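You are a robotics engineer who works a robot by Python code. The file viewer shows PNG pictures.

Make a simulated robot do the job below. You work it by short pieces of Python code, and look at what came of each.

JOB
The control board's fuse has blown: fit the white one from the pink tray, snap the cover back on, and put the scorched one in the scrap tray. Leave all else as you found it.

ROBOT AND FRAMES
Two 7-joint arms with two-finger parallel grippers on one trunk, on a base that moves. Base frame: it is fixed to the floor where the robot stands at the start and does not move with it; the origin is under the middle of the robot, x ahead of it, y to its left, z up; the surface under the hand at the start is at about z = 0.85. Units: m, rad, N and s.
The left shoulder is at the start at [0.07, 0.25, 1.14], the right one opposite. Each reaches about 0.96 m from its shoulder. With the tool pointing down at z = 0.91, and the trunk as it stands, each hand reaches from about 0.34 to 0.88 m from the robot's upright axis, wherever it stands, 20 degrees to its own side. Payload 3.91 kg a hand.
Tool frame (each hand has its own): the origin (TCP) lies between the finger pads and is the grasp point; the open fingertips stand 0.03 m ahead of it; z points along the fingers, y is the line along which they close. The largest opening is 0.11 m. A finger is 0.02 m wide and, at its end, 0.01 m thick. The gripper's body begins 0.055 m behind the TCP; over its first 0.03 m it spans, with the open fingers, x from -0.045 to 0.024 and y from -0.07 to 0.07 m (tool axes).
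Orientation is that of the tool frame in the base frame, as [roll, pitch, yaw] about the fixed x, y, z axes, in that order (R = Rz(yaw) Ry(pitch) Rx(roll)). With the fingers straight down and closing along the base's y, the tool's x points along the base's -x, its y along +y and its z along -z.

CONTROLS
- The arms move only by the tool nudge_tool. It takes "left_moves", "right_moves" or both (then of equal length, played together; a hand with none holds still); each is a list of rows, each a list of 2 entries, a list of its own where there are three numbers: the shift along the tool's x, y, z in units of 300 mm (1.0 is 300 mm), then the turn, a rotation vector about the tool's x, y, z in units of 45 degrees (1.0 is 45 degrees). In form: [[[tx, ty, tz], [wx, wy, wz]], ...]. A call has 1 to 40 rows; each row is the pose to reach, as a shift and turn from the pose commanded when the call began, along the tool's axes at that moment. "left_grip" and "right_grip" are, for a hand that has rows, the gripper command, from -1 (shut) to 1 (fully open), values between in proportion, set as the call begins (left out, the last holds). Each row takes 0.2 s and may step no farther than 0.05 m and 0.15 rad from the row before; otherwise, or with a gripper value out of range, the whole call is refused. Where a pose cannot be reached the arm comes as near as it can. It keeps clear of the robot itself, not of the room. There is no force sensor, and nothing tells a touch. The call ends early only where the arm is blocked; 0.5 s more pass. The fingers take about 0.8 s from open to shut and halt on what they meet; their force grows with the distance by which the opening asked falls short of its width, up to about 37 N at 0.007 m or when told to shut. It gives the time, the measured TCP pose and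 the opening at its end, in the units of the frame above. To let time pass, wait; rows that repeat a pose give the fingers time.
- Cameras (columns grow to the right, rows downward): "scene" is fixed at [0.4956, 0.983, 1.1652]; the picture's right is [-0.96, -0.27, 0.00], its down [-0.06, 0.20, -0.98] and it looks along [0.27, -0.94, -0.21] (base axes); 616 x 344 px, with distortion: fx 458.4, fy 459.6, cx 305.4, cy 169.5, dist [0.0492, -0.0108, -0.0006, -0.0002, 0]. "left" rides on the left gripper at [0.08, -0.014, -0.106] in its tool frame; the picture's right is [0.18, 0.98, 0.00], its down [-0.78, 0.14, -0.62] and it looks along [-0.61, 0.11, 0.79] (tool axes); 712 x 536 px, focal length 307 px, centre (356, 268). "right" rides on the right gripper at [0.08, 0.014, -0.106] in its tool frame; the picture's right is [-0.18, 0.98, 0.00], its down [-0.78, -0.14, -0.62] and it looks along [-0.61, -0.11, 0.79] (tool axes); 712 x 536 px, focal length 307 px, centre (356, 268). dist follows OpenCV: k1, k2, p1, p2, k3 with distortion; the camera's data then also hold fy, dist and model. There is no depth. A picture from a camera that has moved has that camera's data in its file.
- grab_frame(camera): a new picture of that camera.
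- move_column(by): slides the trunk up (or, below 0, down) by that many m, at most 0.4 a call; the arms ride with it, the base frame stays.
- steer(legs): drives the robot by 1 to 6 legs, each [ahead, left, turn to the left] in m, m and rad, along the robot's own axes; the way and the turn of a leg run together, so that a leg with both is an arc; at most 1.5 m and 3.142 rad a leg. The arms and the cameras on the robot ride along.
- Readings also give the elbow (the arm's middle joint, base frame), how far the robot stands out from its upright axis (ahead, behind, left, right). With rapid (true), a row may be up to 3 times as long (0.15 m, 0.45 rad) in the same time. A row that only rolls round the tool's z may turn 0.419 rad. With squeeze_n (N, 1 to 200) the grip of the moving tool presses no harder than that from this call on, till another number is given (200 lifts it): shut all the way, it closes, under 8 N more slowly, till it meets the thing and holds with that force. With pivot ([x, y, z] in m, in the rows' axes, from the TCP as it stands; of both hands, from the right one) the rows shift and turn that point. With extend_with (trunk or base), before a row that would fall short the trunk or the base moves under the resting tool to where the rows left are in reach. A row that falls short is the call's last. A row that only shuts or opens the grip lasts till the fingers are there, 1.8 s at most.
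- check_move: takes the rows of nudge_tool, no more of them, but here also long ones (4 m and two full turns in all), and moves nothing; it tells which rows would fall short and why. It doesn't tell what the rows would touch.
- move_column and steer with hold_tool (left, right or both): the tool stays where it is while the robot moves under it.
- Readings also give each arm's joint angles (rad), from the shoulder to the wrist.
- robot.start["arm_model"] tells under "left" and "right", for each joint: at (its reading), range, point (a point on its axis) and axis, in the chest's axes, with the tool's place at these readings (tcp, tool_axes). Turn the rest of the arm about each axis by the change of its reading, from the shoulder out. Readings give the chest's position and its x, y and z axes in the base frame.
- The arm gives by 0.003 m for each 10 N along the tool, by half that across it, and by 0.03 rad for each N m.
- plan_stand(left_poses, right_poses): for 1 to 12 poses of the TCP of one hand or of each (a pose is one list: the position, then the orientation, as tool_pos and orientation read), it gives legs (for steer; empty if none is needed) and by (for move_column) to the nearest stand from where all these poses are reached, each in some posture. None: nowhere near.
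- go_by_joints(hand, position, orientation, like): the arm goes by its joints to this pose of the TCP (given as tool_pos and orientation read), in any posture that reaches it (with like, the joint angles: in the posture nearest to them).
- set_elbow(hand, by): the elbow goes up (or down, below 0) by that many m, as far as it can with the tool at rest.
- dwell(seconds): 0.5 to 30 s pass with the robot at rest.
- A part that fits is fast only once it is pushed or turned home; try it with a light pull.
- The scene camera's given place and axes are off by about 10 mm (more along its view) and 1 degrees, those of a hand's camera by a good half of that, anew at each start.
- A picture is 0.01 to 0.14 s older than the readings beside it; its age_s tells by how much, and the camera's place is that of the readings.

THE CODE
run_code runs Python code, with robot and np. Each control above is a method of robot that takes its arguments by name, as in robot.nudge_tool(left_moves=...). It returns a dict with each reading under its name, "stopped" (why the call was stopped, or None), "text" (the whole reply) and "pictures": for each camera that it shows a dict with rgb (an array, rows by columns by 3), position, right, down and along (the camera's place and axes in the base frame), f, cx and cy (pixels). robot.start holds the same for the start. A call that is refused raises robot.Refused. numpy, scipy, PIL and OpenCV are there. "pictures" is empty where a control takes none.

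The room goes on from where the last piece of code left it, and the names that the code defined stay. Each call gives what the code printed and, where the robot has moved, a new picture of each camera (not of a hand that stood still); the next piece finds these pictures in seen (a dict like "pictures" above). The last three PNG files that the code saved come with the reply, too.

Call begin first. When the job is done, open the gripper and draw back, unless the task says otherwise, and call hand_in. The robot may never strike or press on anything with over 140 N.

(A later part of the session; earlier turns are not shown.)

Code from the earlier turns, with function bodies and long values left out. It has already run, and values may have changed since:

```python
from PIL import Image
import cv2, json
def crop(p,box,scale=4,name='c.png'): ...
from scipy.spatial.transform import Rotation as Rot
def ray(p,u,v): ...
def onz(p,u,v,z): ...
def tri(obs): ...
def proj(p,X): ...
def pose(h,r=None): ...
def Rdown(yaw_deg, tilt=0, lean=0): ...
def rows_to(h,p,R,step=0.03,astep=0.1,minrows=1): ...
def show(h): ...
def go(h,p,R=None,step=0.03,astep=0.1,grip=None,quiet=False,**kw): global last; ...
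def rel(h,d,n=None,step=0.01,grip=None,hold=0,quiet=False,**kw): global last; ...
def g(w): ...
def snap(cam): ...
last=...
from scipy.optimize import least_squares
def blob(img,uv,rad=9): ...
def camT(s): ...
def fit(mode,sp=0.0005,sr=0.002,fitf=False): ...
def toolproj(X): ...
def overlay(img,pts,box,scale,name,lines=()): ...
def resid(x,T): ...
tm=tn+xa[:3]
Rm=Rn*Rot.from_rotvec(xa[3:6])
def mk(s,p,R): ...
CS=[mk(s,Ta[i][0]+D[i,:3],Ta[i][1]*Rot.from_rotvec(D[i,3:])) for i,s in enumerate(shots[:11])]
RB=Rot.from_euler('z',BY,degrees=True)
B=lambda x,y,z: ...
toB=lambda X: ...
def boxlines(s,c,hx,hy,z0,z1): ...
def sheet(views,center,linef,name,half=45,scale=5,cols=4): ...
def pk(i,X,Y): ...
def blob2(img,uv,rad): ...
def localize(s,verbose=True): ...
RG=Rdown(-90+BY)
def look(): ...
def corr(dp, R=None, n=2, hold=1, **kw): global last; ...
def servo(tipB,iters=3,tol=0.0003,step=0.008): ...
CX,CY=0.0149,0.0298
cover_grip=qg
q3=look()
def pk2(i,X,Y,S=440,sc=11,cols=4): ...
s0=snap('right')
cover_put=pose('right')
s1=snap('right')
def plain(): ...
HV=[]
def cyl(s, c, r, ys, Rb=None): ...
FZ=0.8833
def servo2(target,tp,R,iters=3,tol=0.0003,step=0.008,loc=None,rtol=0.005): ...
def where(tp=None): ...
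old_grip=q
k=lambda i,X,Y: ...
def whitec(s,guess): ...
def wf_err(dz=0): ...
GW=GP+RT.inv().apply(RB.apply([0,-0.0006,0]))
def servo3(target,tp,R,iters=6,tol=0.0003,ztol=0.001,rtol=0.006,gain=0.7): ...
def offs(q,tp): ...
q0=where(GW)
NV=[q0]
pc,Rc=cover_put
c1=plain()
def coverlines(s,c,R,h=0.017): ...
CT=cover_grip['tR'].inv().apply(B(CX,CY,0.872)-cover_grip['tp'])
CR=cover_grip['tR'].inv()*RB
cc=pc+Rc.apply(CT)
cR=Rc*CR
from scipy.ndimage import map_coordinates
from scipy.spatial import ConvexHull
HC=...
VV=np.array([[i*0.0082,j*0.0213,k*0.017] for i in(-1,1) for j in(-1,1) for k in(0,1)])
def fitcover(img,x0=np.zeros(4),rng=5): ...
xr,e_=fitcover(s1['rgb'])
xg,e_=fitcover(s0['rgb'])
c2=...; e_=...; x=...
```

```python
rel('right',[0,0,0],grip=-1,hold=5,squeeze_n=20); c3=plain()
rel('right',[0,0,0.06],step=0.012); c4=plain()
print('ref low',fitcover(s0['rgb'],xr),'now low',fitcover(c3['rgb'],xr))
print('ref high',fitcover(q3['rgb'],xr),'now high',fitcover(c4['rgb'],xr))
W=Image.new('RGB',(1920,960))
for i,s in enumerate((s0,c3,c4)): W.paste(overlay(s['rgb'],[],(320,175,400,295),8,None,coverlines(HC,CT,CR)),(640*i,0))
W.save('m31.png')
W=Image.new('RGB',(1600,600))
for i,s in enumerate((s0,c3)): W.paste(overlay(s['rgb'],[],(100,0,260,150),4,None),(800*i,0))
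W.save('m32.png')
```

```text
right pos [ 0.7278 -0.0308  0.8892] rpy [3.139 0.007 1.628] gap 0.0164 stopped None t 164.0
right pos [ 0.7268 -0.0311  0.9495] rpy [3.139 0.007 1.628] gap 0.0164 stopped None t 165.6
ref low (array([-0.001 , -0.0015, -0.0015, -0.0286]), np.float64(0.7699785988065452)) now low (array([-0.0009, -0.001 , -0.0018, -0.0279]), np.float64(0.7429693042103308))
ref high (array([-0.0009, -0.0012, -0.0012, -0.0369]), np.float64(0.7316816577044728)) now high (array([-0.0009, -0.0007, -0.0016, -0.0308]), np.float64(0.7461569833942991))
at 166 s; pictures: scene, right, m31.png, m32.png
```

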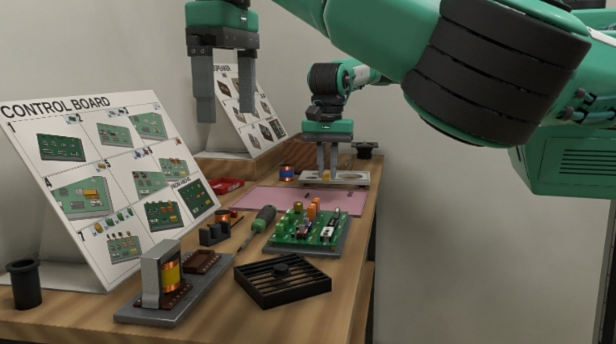

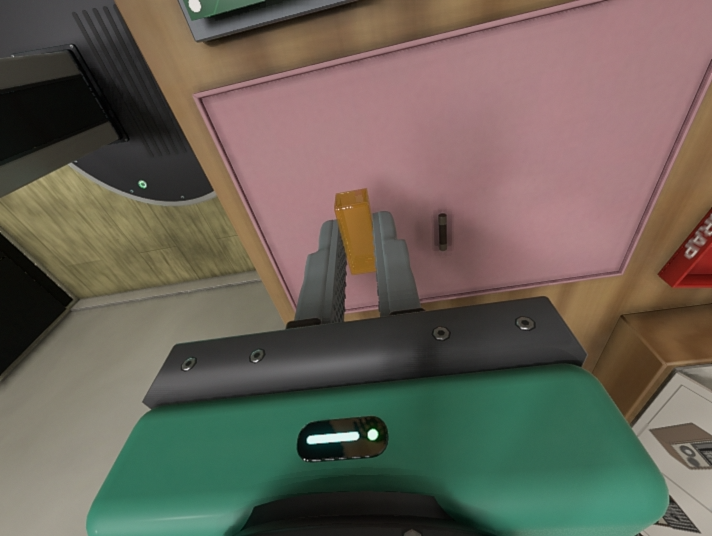

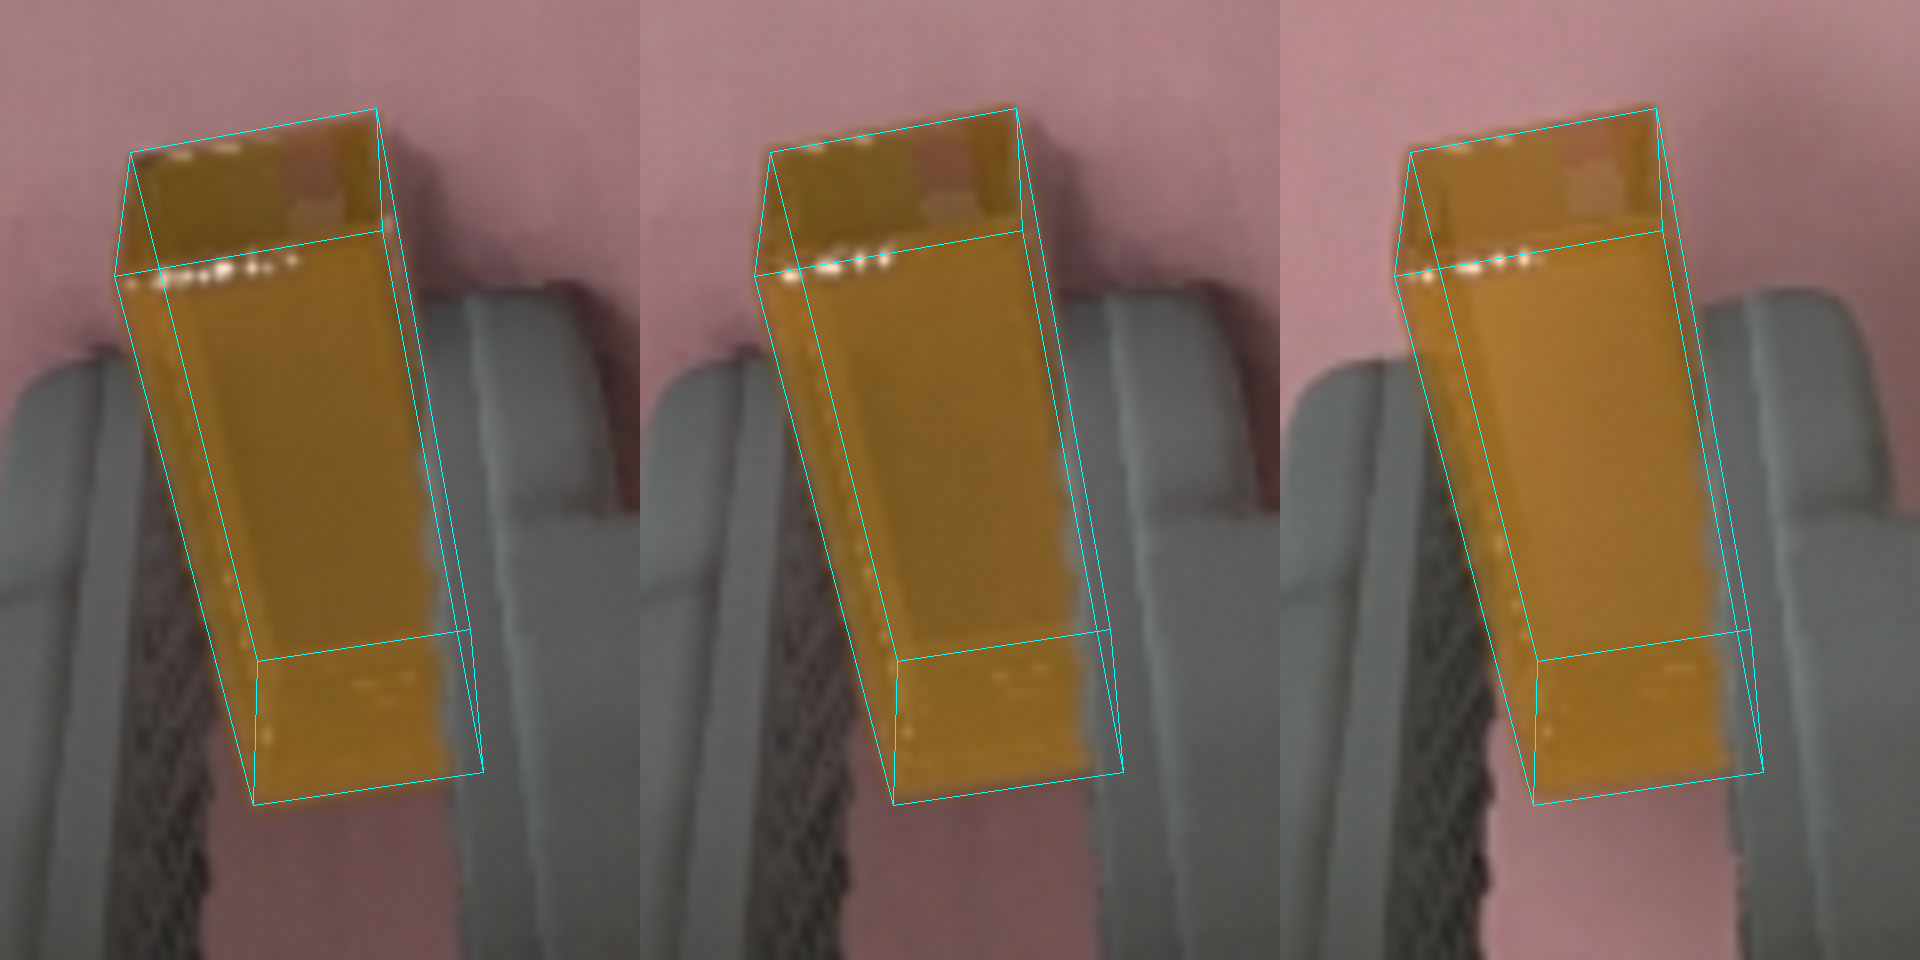

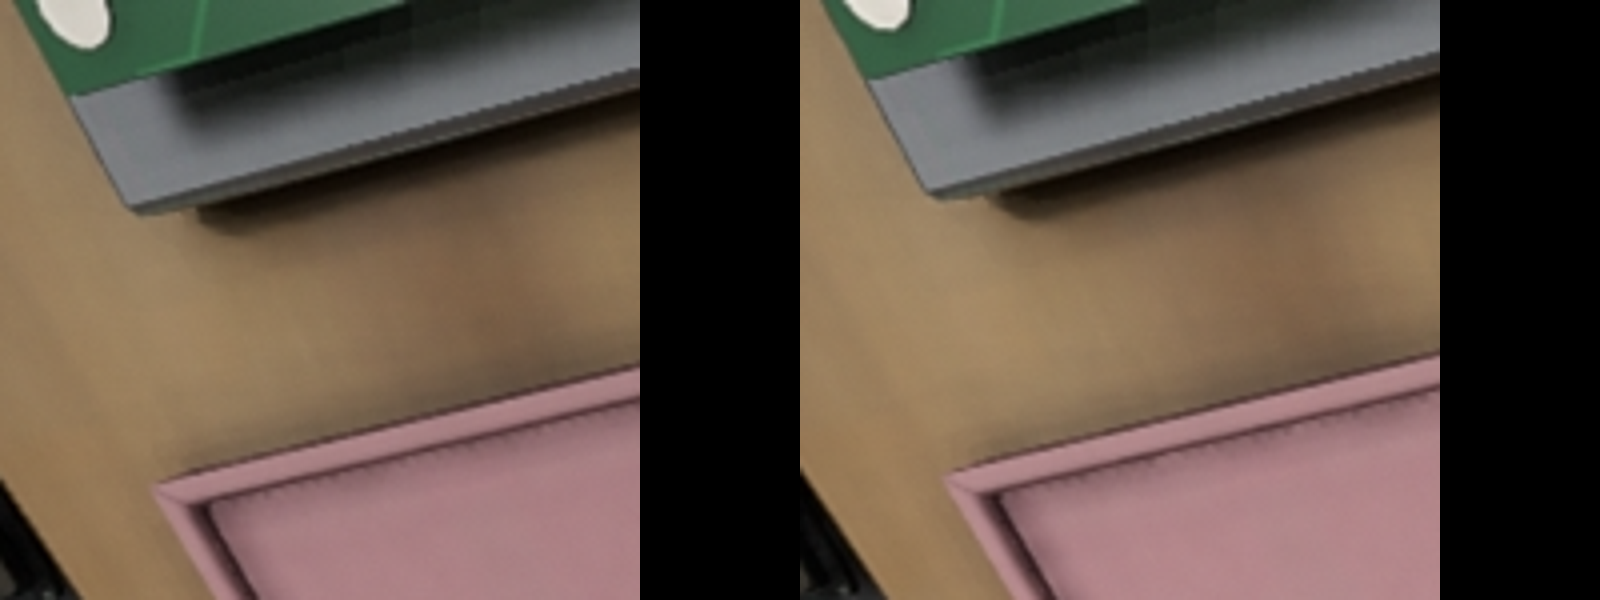

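```python
CT2=CT+CR.apply([0,0.0004,-0.00035])
def cwhere():
    q=localize(snap('right'),False); o=toB(q['tp']+q['tR'].apply(CT2))-[CX,CY,0.872]
    print('  cover foot mm',o*1000,'rot',(RG.inv()*q['tR']).as_rotvec(),'gap',last['right_finger_gap']); return q,o
go('right',[0.70,0.03,0.975],RG,step=0.02)
go('right',B(CX,CY,0.872+0.045)-RG.apply(CT2),RG,step=0.02)
q=servo3(B(CX,CY,0.872+0.018),CT2,RG)
q,o=cwhere(); cz=o[2]; ims=[q]
for dz in (-0.002,-0.002,-0.002):
    corr(RB.apply([-0.6*o[0],-0.6*o[1],dz]),n=2); cz+=dz
    print('cmd z',round(cz*1000,1),end=''); q,o=cwhere(); ims.append(q)
W=Image.new('RGB',(1920,900))
for i,s in enumerate(ims): W.paste(overlay(s['rgb'],[],(320,160,400,310),6,None,boxlines(s,(CX,CY),0.0082,0.0213,0.872,0.8721)),(480*i,0))
W.save('m33.png')
```

```text
right pos [0.7011 0.029  0.9745] rpy [ 3.141 -0.002  1.636] gap 0.0164 stopped None t 166.9
right pos [0.6759 0.1059 0.9527] rpy [ 3.141 -0.002  1.636] gap 0.0164 stopped None t 168.4
  err mm [ -0.815   -0.9389 -28.1327] rot [ 0.0004 -0.0015 -0.0012]
  err mm [0.8885 0.6163 0.4361] rot [-0.0005 -0.0016 -0.001 ]
  err mm [-0.1499 -0.9723 -0.3967] rot [-0.0002 -0.0024 -0.0007]
  err mm [-0.1788 -0.9728 -0.2862] rot [-0.0002 -0.0025 -0.0009]
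  err mm [0.1707 0.8956 0.7373] rot [ 0.0001 -0.003  -0.001 ]
  err mm [ 0.0669  0.0455 -0.5178] rot [-0.0007 -0.0016 -0.0003]
  cover foot mm [-0.0673 -0.0454 18.5168] rot [0.0006 0.0016 0.0003] gap 0.0164
cmd z 16.5  cover foot mm [ 0.5491  0.3586 16.2752] rot [0.0003 0.0028 0.0011] gap 0.0164
cmd z 14.5  cover foot mm [-0.5711 -0.2324 14.6867] rot [0.0002 0.0022 0.001 ] gap 0.0164
cmd z 12.5  cover foot mm [-0.1264 -0.6989 12.0433] rot [0.0002 0.0031 0.0008] gap 0.0164
at 175 s; pictures: scene, right, m33.png
```

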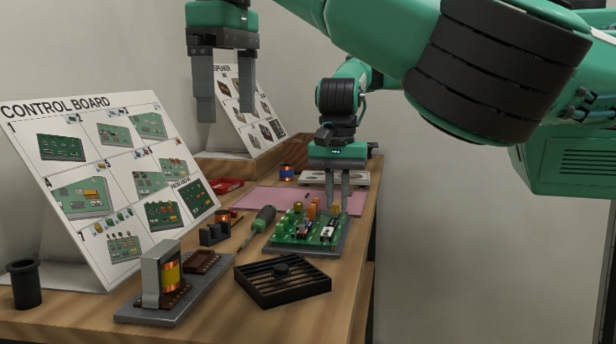

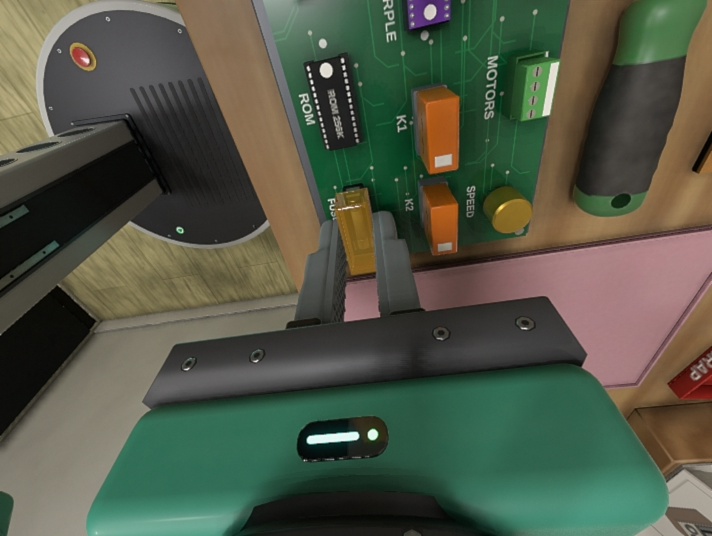

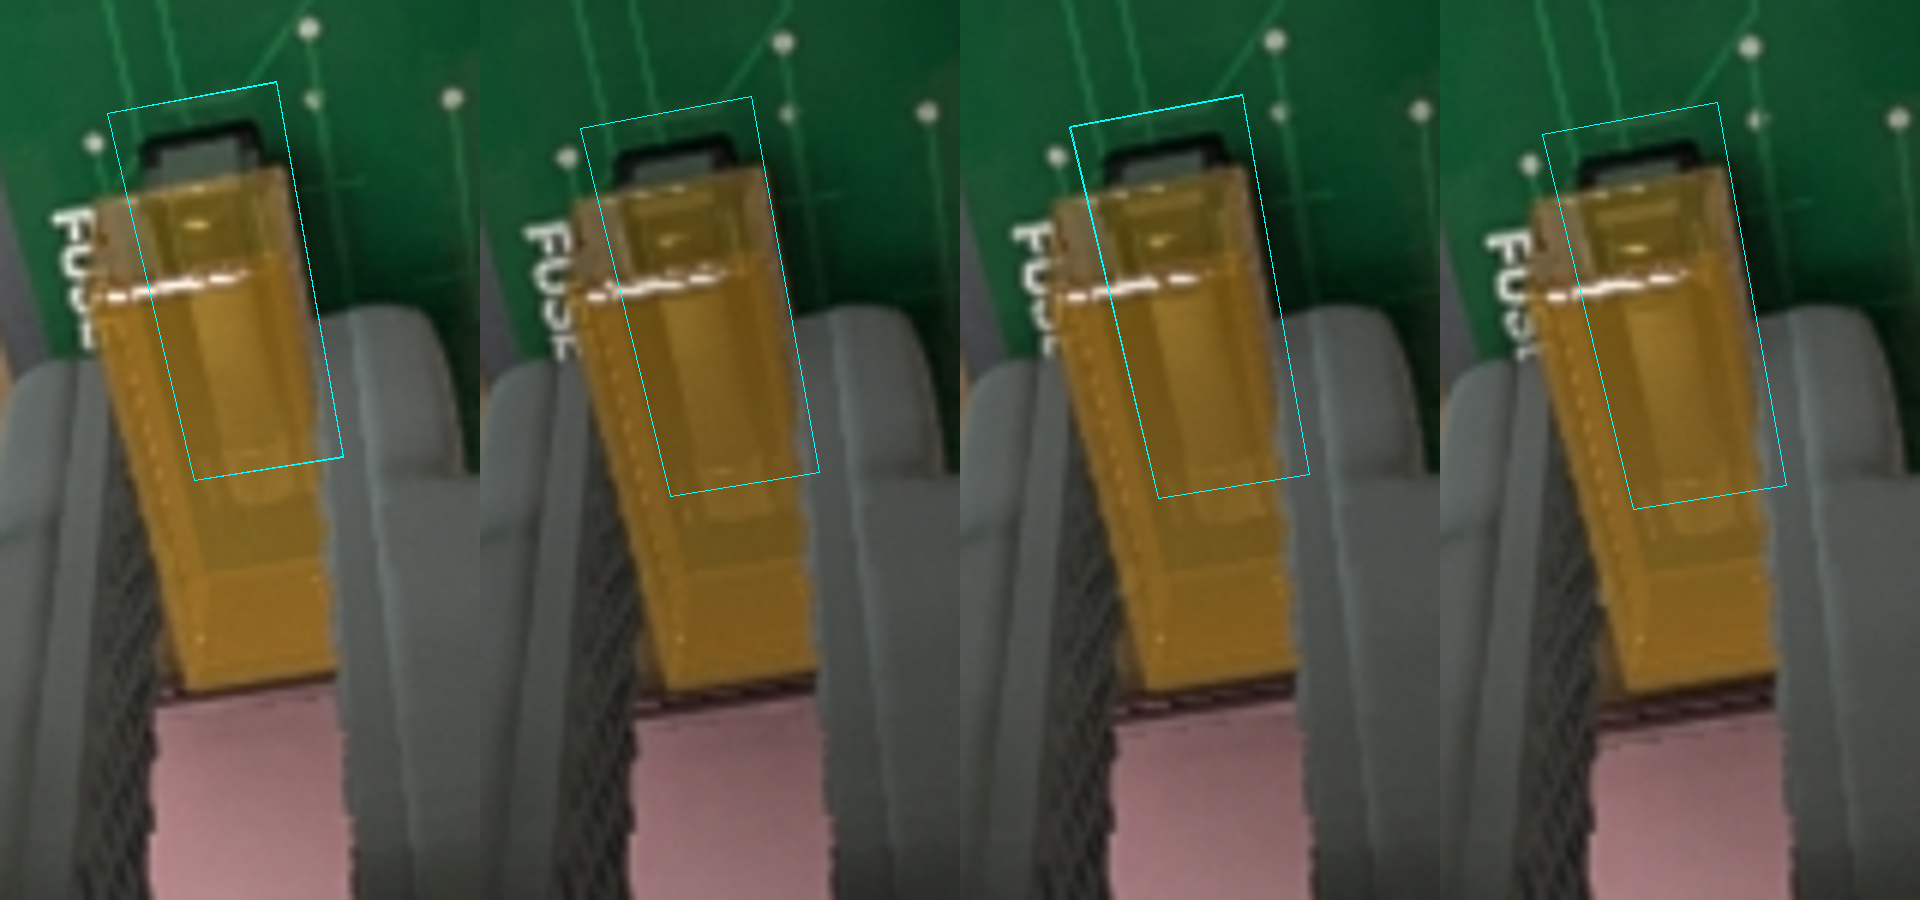

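```python
ims=[]
for dz in (-0.002,-0.002,-0.002,-0.002,-0.0015,-0.0015,-0.001,-0.001):
    corr(RB.apply([-0.4*o[0],-0.4*o[1],dz]),n=2); cz+=dz
    print('cmd z',round(cz*1000,1),end=''); q,o=cwhere(); ims.append(q)
    if o[2]-cz>0.002: break
W=Image.new('RGB',(1920,900))
for i,s in enumerate(ims[-4:]): W.paste(overlay(s['rgb'],[],(320,160,400,310),6,None,boxlines(s,(CX,CY),0.0082,0.0213,0.872,0.8721)),(480*i,0))
W.save('m34.png')
```

```text
cmd z 10.5  cover foot mm [ 0.3839 -0.3966  9.4937] rot [0.0017 0.0032 0.001 ] gap 0.0164
cmd z 8.5  cover foot mm [ 0.0667 -0.1541  7.1792] rot [0.0006 0.0032 0.0008] gap 0.0164
cmd z 6.5  cover foot mm [0.4817 0.5843 5.8315] rot [0.0003 0.0023 0.0009] gap 0.0164
cmd z 4.5  cover foot mm [-0.3713  0.9986  3.2678] rot [-0.0018  0.002   0.0005] gap 0.0164
cmd z 3.0  cover foot mm [0.3201 0.1708 1.9032] rot [-0.0003  0.0021  0.0007] gap 0.0164
cmd z 1.5  cover foot mm [0.0814 0.0939 0.508 ] rot [-0.0012  0.0013  0.0003] gap 0.0164
cmd z 0.5  cover foot mm [-0.0002  0.0269  0.1134] rot [-0.0017 -0.0018  0.0012] gap 0.0164
cmd z -0.5  cover foot mm [ 0.0639 -0.0341  0.109 ] rot [-0.0014 -0.0006  0.0011] gap 0.0164
at 181 s; pictures: scene, right, m34.png
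```

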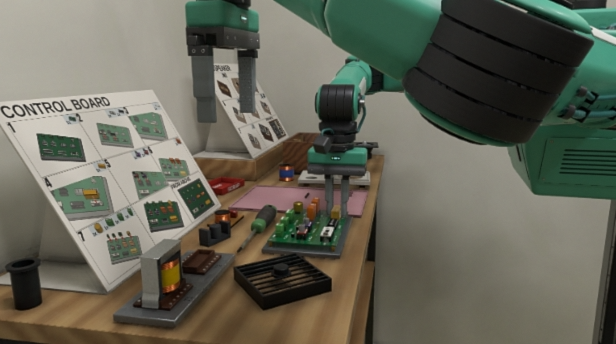

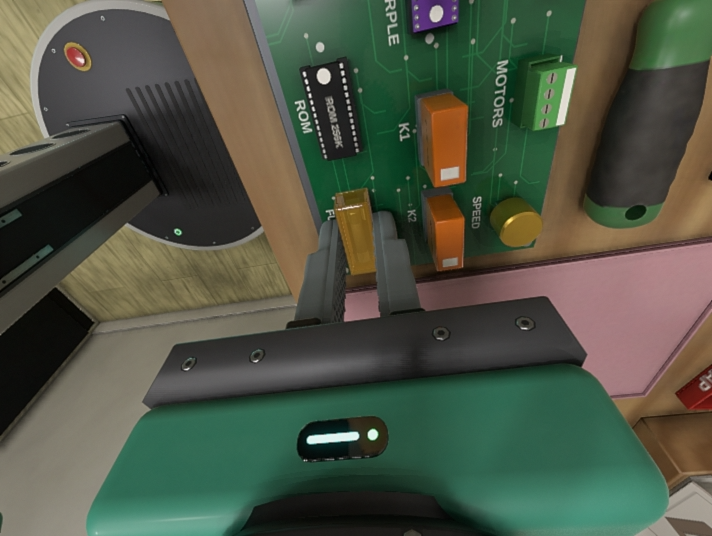

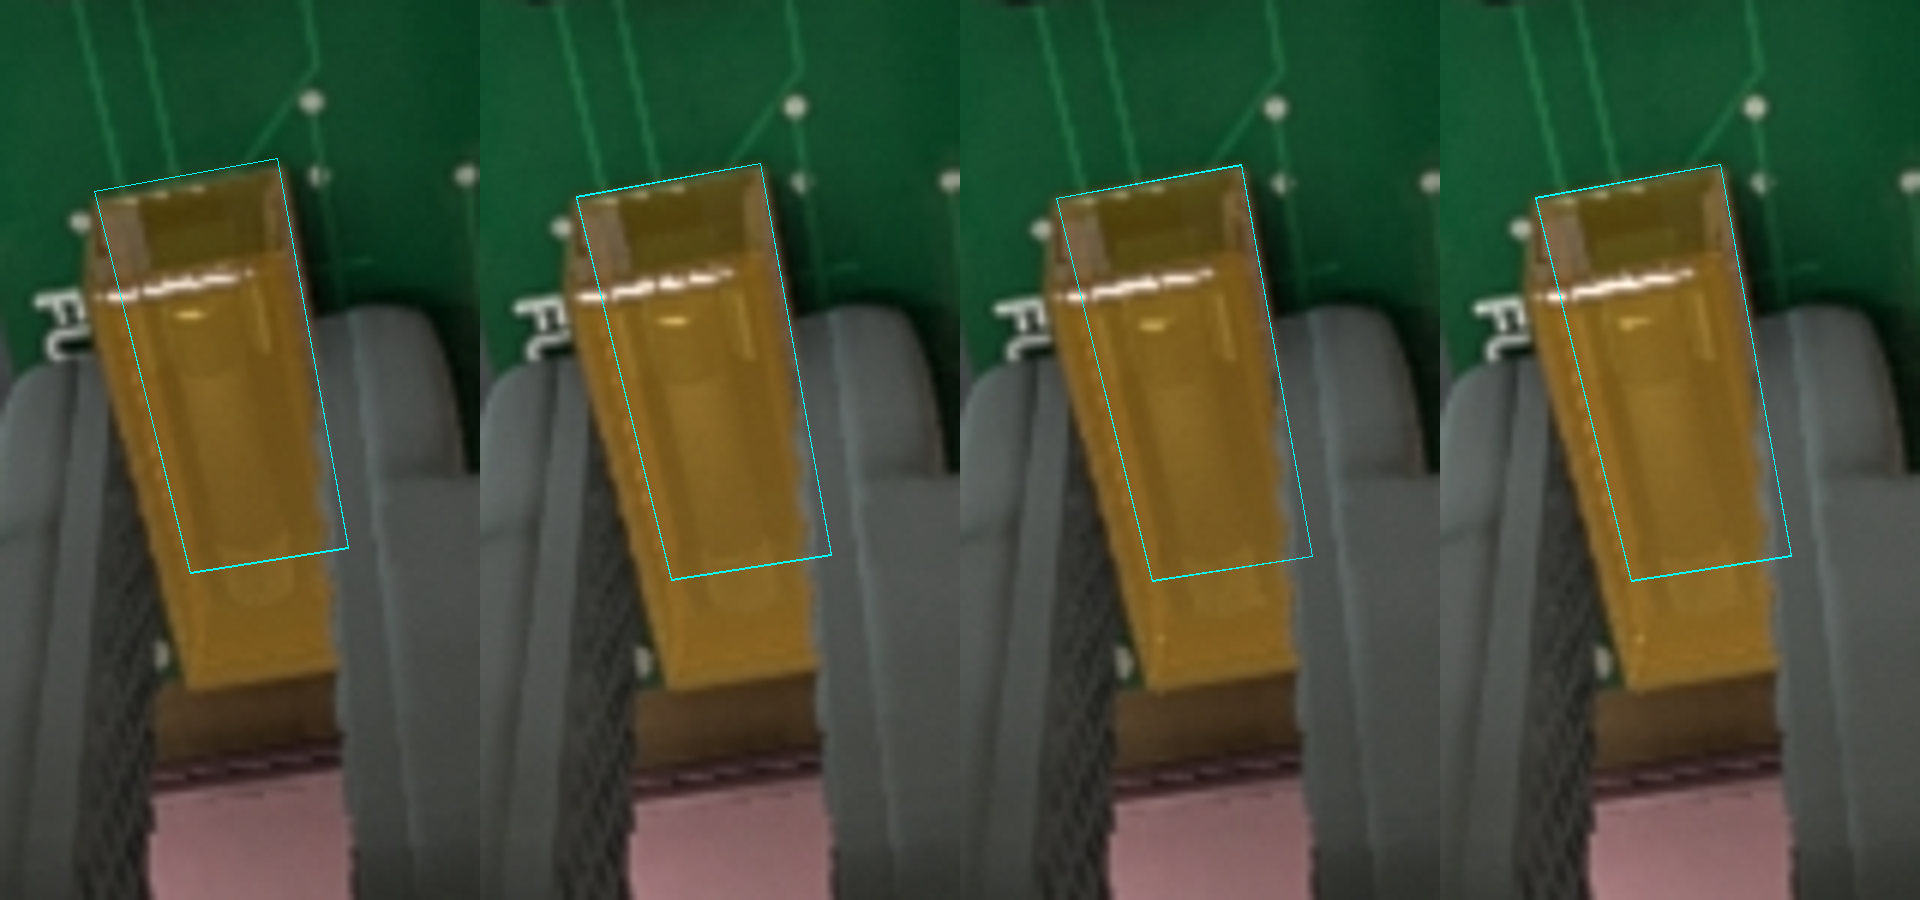

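```python
for dz in (-0.0015,-0.0015,-0.0015,0.003,0.002,0.0007,0.0006):
    corr(RB.apply([0,0,dz]),n=2,hold=2); cz+=dz
    print('cmd z',round(cz*1000,1),end=''); q,o=cwhere()
    if o[2]>0.0007: break
```

```text
cmd z -2.0  cover foot mm [ 0.0699 -0.0305  0.1102] rot [-0.0026 -0.0002  0.0012] gap 0.0164
cmd z -3.5  cover foot mm [ 0.1004 -0.0039  0.0869] rot [-0.0041 -0.0002  0.0018] gap 0.0164
cmd z -5.0  cover foot mm [0.1379 0.0112 0.1139] rot [-0.0054 -0.0005  0.0027] gap 0.0164
cmd z -2.0  cover foot mm [0.1316 0.0311 0.0796] rot [-0.0052  0.0011  0.0031] gap 0.0164
cmd z 0.0  cover foot mm [0.1432 0.0597 0.064 ] rot [-0.0048  0.0024  0.002 ] gap 0.0164
cmd z 0.7  cover foot mm [0.1562 0.0791 0.0462] rot [-0.0032  0.0021  0.0013] gap 0.0164
cmd z 1.3  cover foot mm [0.1395 0.0772 0.0422] rot [-0.0023  0.001   0.0015] gap 0.0164
at 187 s; pictures: scene
```

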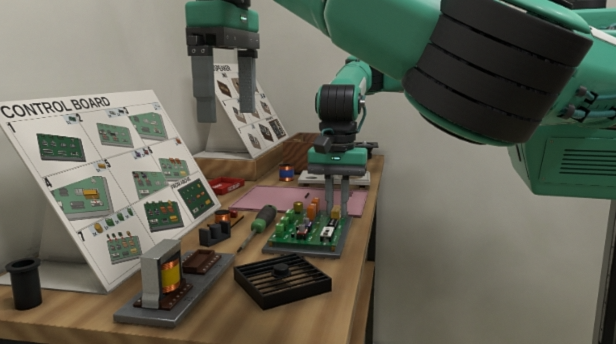

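```python
for dz in (0.0005,0.0005,0.0004):
    corr(RB.apply([0,0,dz]),n=2,hold=2); cz+=dz
    print('cmd z',round(cz*1000,1),end=''); q,o=cwhere()
    if o[2]>0.0005: break
```

```text
cmd z 1.8  cover foot mm [0.1414 0.0768 0.0358] rot [-0.0022  0.0007  0.0015] gap 0.0164
cmd z 2.3  cover foot mm [-0.5196 -0.2535  2.1951] rot [-0.0001  0.0036  0.0004] gap 0.0164
at 189 s; pictures: scene
```

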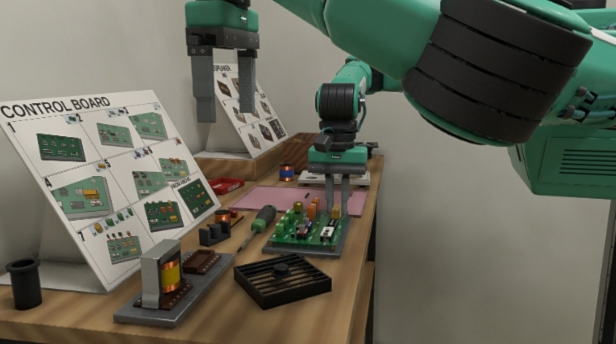

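```python
for dz in (-0.001,-0.001,-0.001,-0.0015,-0.0015,-0.0013,0.003,0.002,0.001):
    corr(RB.apply([-0.4*o[0],-0.4*o[1],dz]) if o[2]>0.0003 else RB.apply([0,0,dz]),n=2,hold=2); cz+=dz
    print('cmd z',round(cz*1000,1),end=''); q,o=cwhere()
```

```text
cmd z 1.3  cover foot mm [-0.0678 -0.3654  0.4247] rot [0.0001 0.003  0.0008] gap 0.0164
cmd z 0.3  cover foot mm [ 0.0263 -0.3703 -0.1541] rot [0.0003 0.0028 0.0005] gap 0.0164
cmd z -0.7  cover foot mm [ 0.1127 -0.3972 -0.2023] rot [0.0004 0.003  0.0009] gap 0.0164
cmd z -2.2  cover foot mm [ 0.215  -0.3912 -0.3109] rot [-0.0001  0.0033  0.0009] gap 0.0164
cmd z -3.7  cover foot mm [ 0.3277 -0.2083 -0.3552] rot [-0.0009  0.0019  0.0013] gap 0.0164
cmd z -5.0  cover foot mm [ 0.2346 -0.2013 -0.4084] rot [-0.0036  0.0033  0.0013] gap 0.0164
cmd z -2.0  cover foot mm [ 0.1225 -0.5083 -0.3052] rot [-0.0027  0.0048  0.0011] gap 0.0164
cmd z 0.0  cover foot mm [-0.0726 -0.4995 -0.1091] rot [-0.0007  0.0034  0.0011] gap 0.0164
cmd z 1.0  cover foot mm [-0.4495 -0.3437 -0.0769] rot [-0.0019  0.0022  0.0012] gap 0.0164
at 197 s; pictures: scene
```

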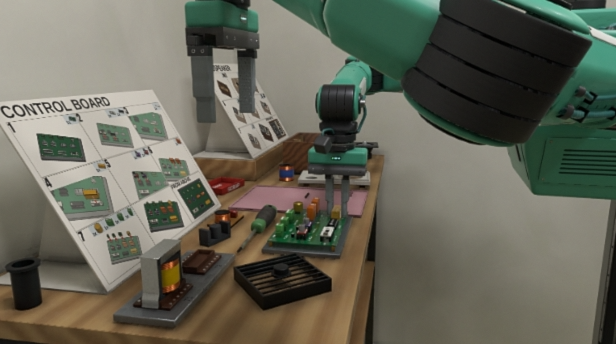

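```python
for dz in (0.0004,0.0004):
    corr(RB.apply([0,0,dz]),n=2,hold=2); cz+=dz
    print('cmd z',round(cz*1000,1),end=''); q,o=cwhere()
overlay(q['rgb'],[],(320,160,400,310),6,'m35.png',boxlines(q,(CX,CY),0.0082,0.0213,0.872,0.8721))
```

```text
cmd z 1.4  cover foot mm [-0.3266 -0.3625  0.0575] rot [0.0003 0.0029 0.0005] gap 0.0164
cmd z 1.8  cover foot mm [-0.288  -0.379   0.0484] rot [0.0002 0.0031 0.0005] gap 0.0164
at 199 s; pictures: scene, m35.png
```

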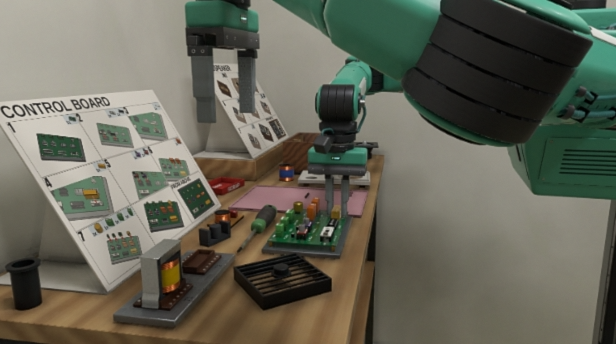

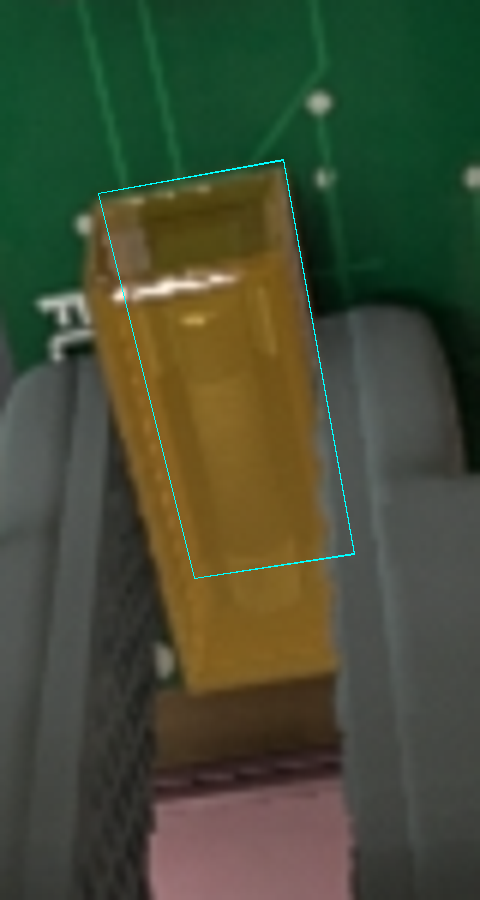

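```python
for dz in (0.0004,0.0004,0.0005,0.003,0.005):
    corr(RB.apply([0,0,dz]),n=2,hold=1); cz+=dz
    print('cmd z',round(cz*1000,1),end=''); q,o=cwhere()
cz=o[2]
print('down')
for dz in (-0.002,-0.002,-0.002,-0.001,-0.001):
    corr(RB.apply([-0.5*o[0],-0.5*o[1],dz]),n=2); cz+=dz
    print('cmd z',round(cz*1000,1),end=''); q,o=cwhere()
overlay(q['rgb'],[],(320,160,400,310),6,'m36.png',boxlines(q,(CX,CY),0.0082,0.0213,0.872,0.8721))
```

```text
cmd z 2.2  cover foot mm [-0.2169  0.2133  1.1455] rot [-0.0008  0.0008  0.0009] gap 0.0164
cmd z 2.6  cover foot mm [-0.2146  0.2904  1.1552] rot [-0.001   0.001   0.0007] gap 0.0164
cmd z 3.1  cover foot mm [0.6407 0.2597 1.1297] rot [0.0009 0.0036 0.0008] gap 0.0164
cmd z 6.1  cover foot mm [ 0.8312 -0.0197  4.8706] rot [-0.0003  0.0026  0.0008] gap 0.0164
cmd z 11.1  cover foot mm [ 0.2322 -0.1682  9.9067] rot [0.0007 0.0024 0.0013] gap 0.0164
down
cmd z 7.9  cover foot mm [-0.2917  0.1837  7.8234] rot [-0.0001  0.0028  0.0005] gap 0.0164
cmd z 5.9  cover foot mm [-0.6719 -0.5395  5.3697] rot [-0.0002  0.0024  0.0006] gap 0.0164
cmd z 3.9  cover foot mm [0.4748 0.1437 4.4101] rot [0.0012 0.0025 0.0005] gap 0.0164
cmd z 2.9  cover foot mm [-0.1717 -0.411   3.3919] rot [-0.0004  0.0028  0.0013] gap 0.0164
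cmd z 1.9  cover foot mm [ 0.2004 -0.3149  2.0656] rot [-0.0004  0.0021  0.0008] gap 0.0164
at 206 s; pictures: scene, m36.png
```

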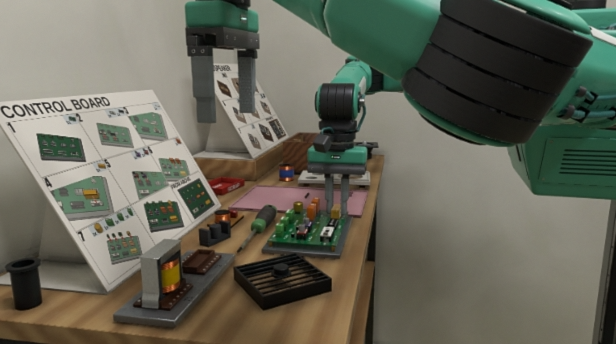

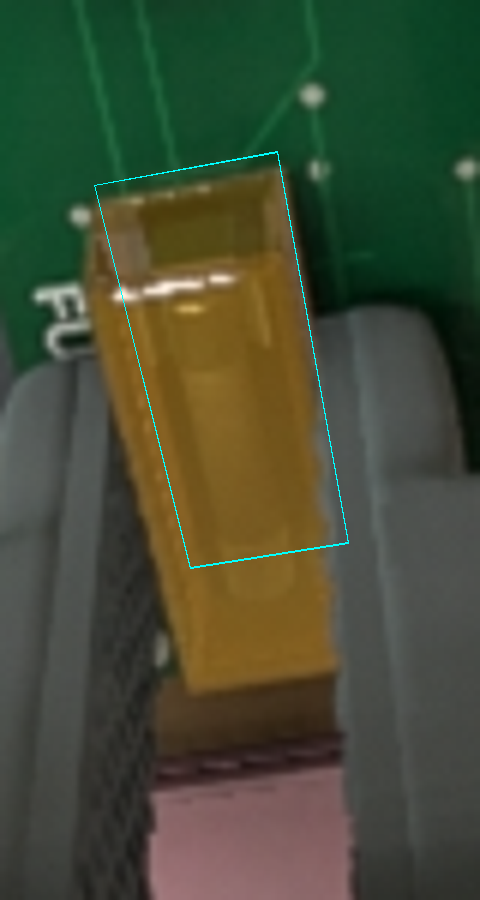

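```python
for dz in (-0.001,-0.001,-0.001,-0.0015,-0.0015,-0.0015,0.003,0.002):
    corr(RB.apply([-0.6*o[0],-0.6*o[1],dz]) if o[2]>0.0003 else RB.apply([0,0,dz]),n=2,hold=2); cz+=dz
    print('cmd z',round(cz*1000,1),end=''); q,o=cwhere()
```

```text
cmd z 0.9  cover foot mm [-0.2624  0.4407  0.6212] rot [-0.0003  0.0027  0.0003] gap 0.0164
cmd z -0.1  cover foot mm [ 0.1053  0.2863 -0.1479] rot [-0.0023  0.0026  0.0006] gap 0.0164
cmd z -1.1  cover foot mm [ 0.1388  0.0731 -0.035 ] rot [-0.0023  0.0028  0.0005] gap 0.0164
cmd z -2.6  cover foot mm [ 0.1351  0.0753 -0.0383] rot [-0.0023  0.0032  0.0006] gap 0.0164
cmd z -4.1  cover foot mm [ 0.121   0.0766 -0.0379] rot [-0.0038  0.0039  0.0009] gap 0.0164
cmd z -5.6  cover foot mm [ 0.1338  0.0769 -0.055 ] rot [-0.0027  0.0017  0.0007] gap 0.0164
cmd z -2.6  cover foot mm [ 0.1208  0.0753 -0.0493] rot [-0.0032  0.0033  0.0009] gap 0.0164
cmd z -0.6  cover foot mm [ 0.1324  0.0744 -0.0421] rot [-0.0022  0.0034  0.0006] gap 0.0164
at 214 s; pictures: scene
```

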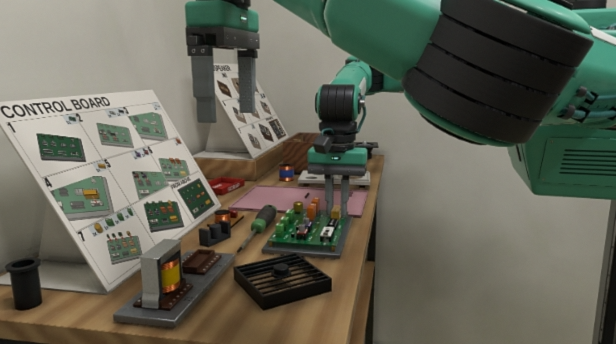

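```python
for dz in (0.0008,0.0006,-0.0023):
    corr(RB.apply([0,0,dz]),n=2,hold=2); cz+=dz
    print('cmd z',round(cz*1000,1),end=''); q,o=cwhere()
if abs(o[0]-0.00013)<0.0001 and abs(o[1]-0.000075)<0.0001 and abs(o[2]+0.00004)<0.0001:
    rel('right',[0,0,0],grip=g(0.026),hold=4); qa_=look()
    rel('right',[0,0,0.05],step=0.01); qb_=look()
    VW=[qa_,qb_]
    for p_,R__ in [([0.665,0.11,0.96],Rdown(-45,tilt=-15)),([0.665,0.105,0.955],Rdown(0,tilt=-25))]:
        go('right',p_,R__,step=0.025,astep=0.09,quiet=True,grip=g(0.06)); VW.append(look())
    sheet(VW+[CS[1],CS[7]],B(CX,CY,0.88),lambda s:boxlines(s,(CX,CY),0.0082,0.0213,0.872,0.889),'m37.png',half=50,scale=6,cols=3)
```

```text
cmd z 0.2  cover foot mm [ 0.1339  0.074  -0.035 ] rot [-0.0019  0.0031  0.0006] gap 0.0164
cmd z 0.8  cover foot mm [ 0.1253  0.0748 -0.0307] rot [-0.002   0.0014  0.0007] gap 0.0164
cmd z -1.5  cover foot mm [ 0.1215  0.0756 -0.0336] rot [-0.0023  0.0008  0.0006] gap 0.0164
right pos [0.6763 0.1062 0.9043] rpy [3.141 0.    1.637] gap 0.0263 stopped None t 217.7
marks 13 rms 0.1 corr [-0.0017 -0.0003  0.0001] tipB [0.0146 0.0299 0.8752] rot err [-0.0008 -0.0012  0.0006]
right pos [0.6756 0.1056 0.9562] rpy [3.141 0.    1.637] gap 0.0263 stopped None t 219.1
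marks 14 rms 0.07 corr [ 0.0002 -0.0009  0.0005] tipB [0.0151 0.0301 0.9268] rot err [0.0005 0.0004 0.0006]
marks 12 rms 0.07 corr [0.0001 0.0004 0.0017] tipB [0.0096 0.0284 0.9308] rot err [-0.0975 -0.2521 -0.7199]
marks 12 rms 0.17 corr [-0.0005  0.0004  0.0001] tipB [0.0166 0.0303 0.9261] rot err [-0.329  -0.3469 -1.4768]
0 (np.int64(309), np.int64(185)); 1 (np.int64(308), np.int64(144)); 2 (np.int64(312), np.int64(125)); 3 (np.int64(301), np.int64(117)); 4 (np.int64(305), np.int64(115)); 5 (np.int64(314), np.int64(103));
at 224 s; pictures: scene, right, m37.png
```

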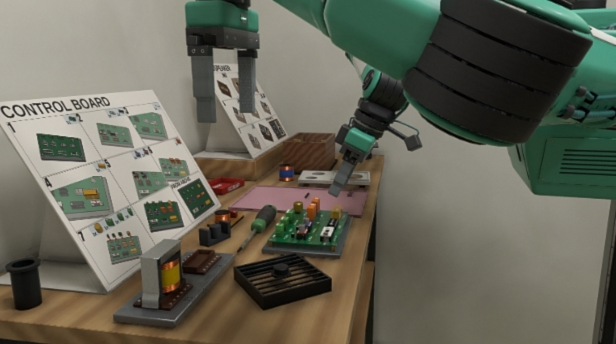

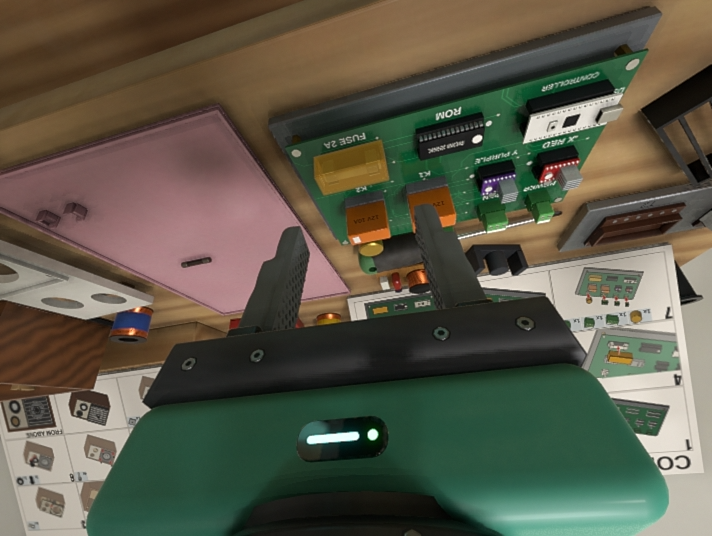

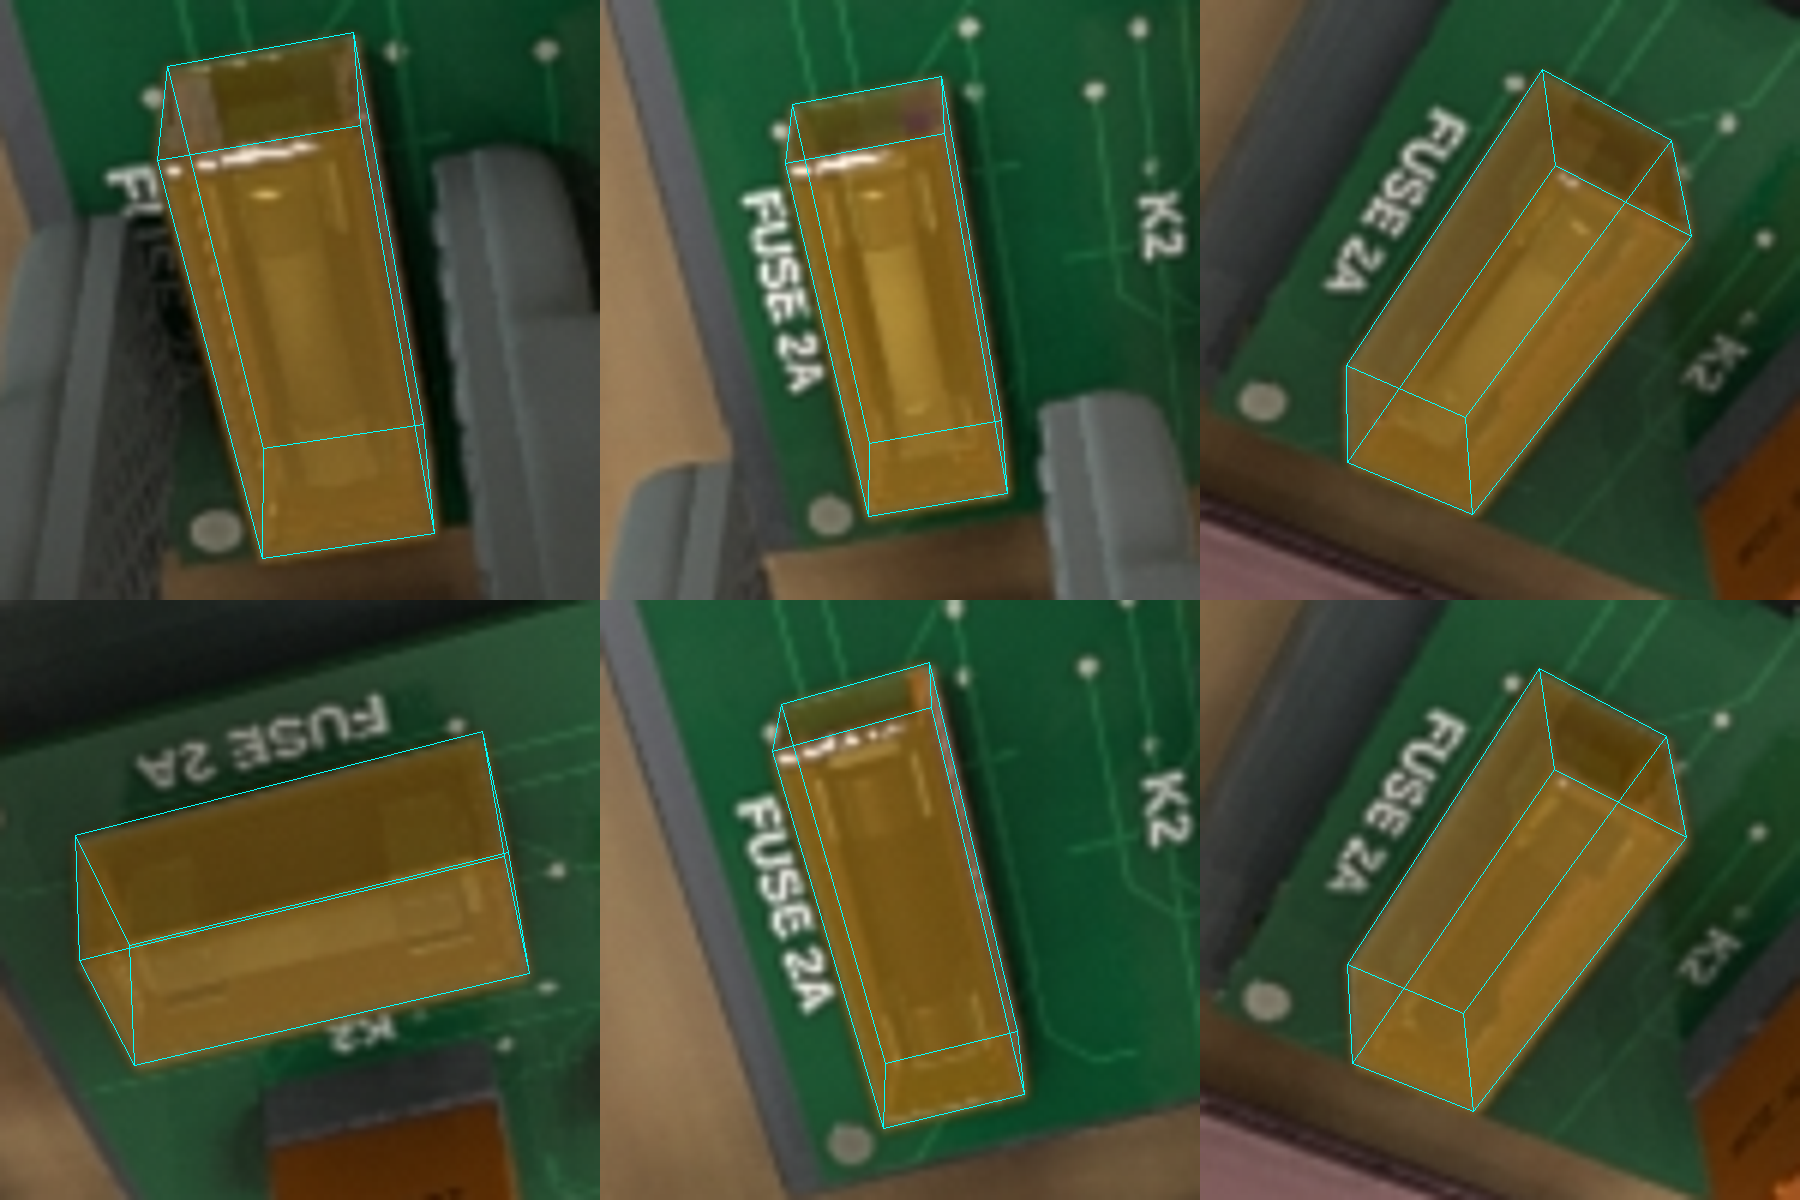

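```python
go('right',[0.72,0.02,0.99],Rdown(-20),step=0.02,astep=0.09,quiet=True)
go('right',[0.84,-0.09,1.0],Rdown(0),step=0.025,astep=0.09,grip=g(0.11)); t1=plain()
go('right',[0.92,-0.10,1.02],Rdown(0,tilt=-12),step=0.025,astep=0.09); t2=plain()
Image.fromarray(t1['rgb']).resize((1424,1072),Image.BICUBIC).save('t1.png')
Image.fromarray(t2['rgb']).resize((1424,1072),Image.BICUBIC).save('t2.png')
```

```text
right pos [ 0.8376 -0.0878  1.0012] rpy [-3.141  0.001 -3.139] gap 0.11 stopped None t 227.2
right pos [ 0.9211 -0.1017  1.0206] rpy [ 3.141  0.211 -3.137] gap 0.11 stopped None t 228.5
at 228 s; pictures: scene, right, t1.png, t2.png
```

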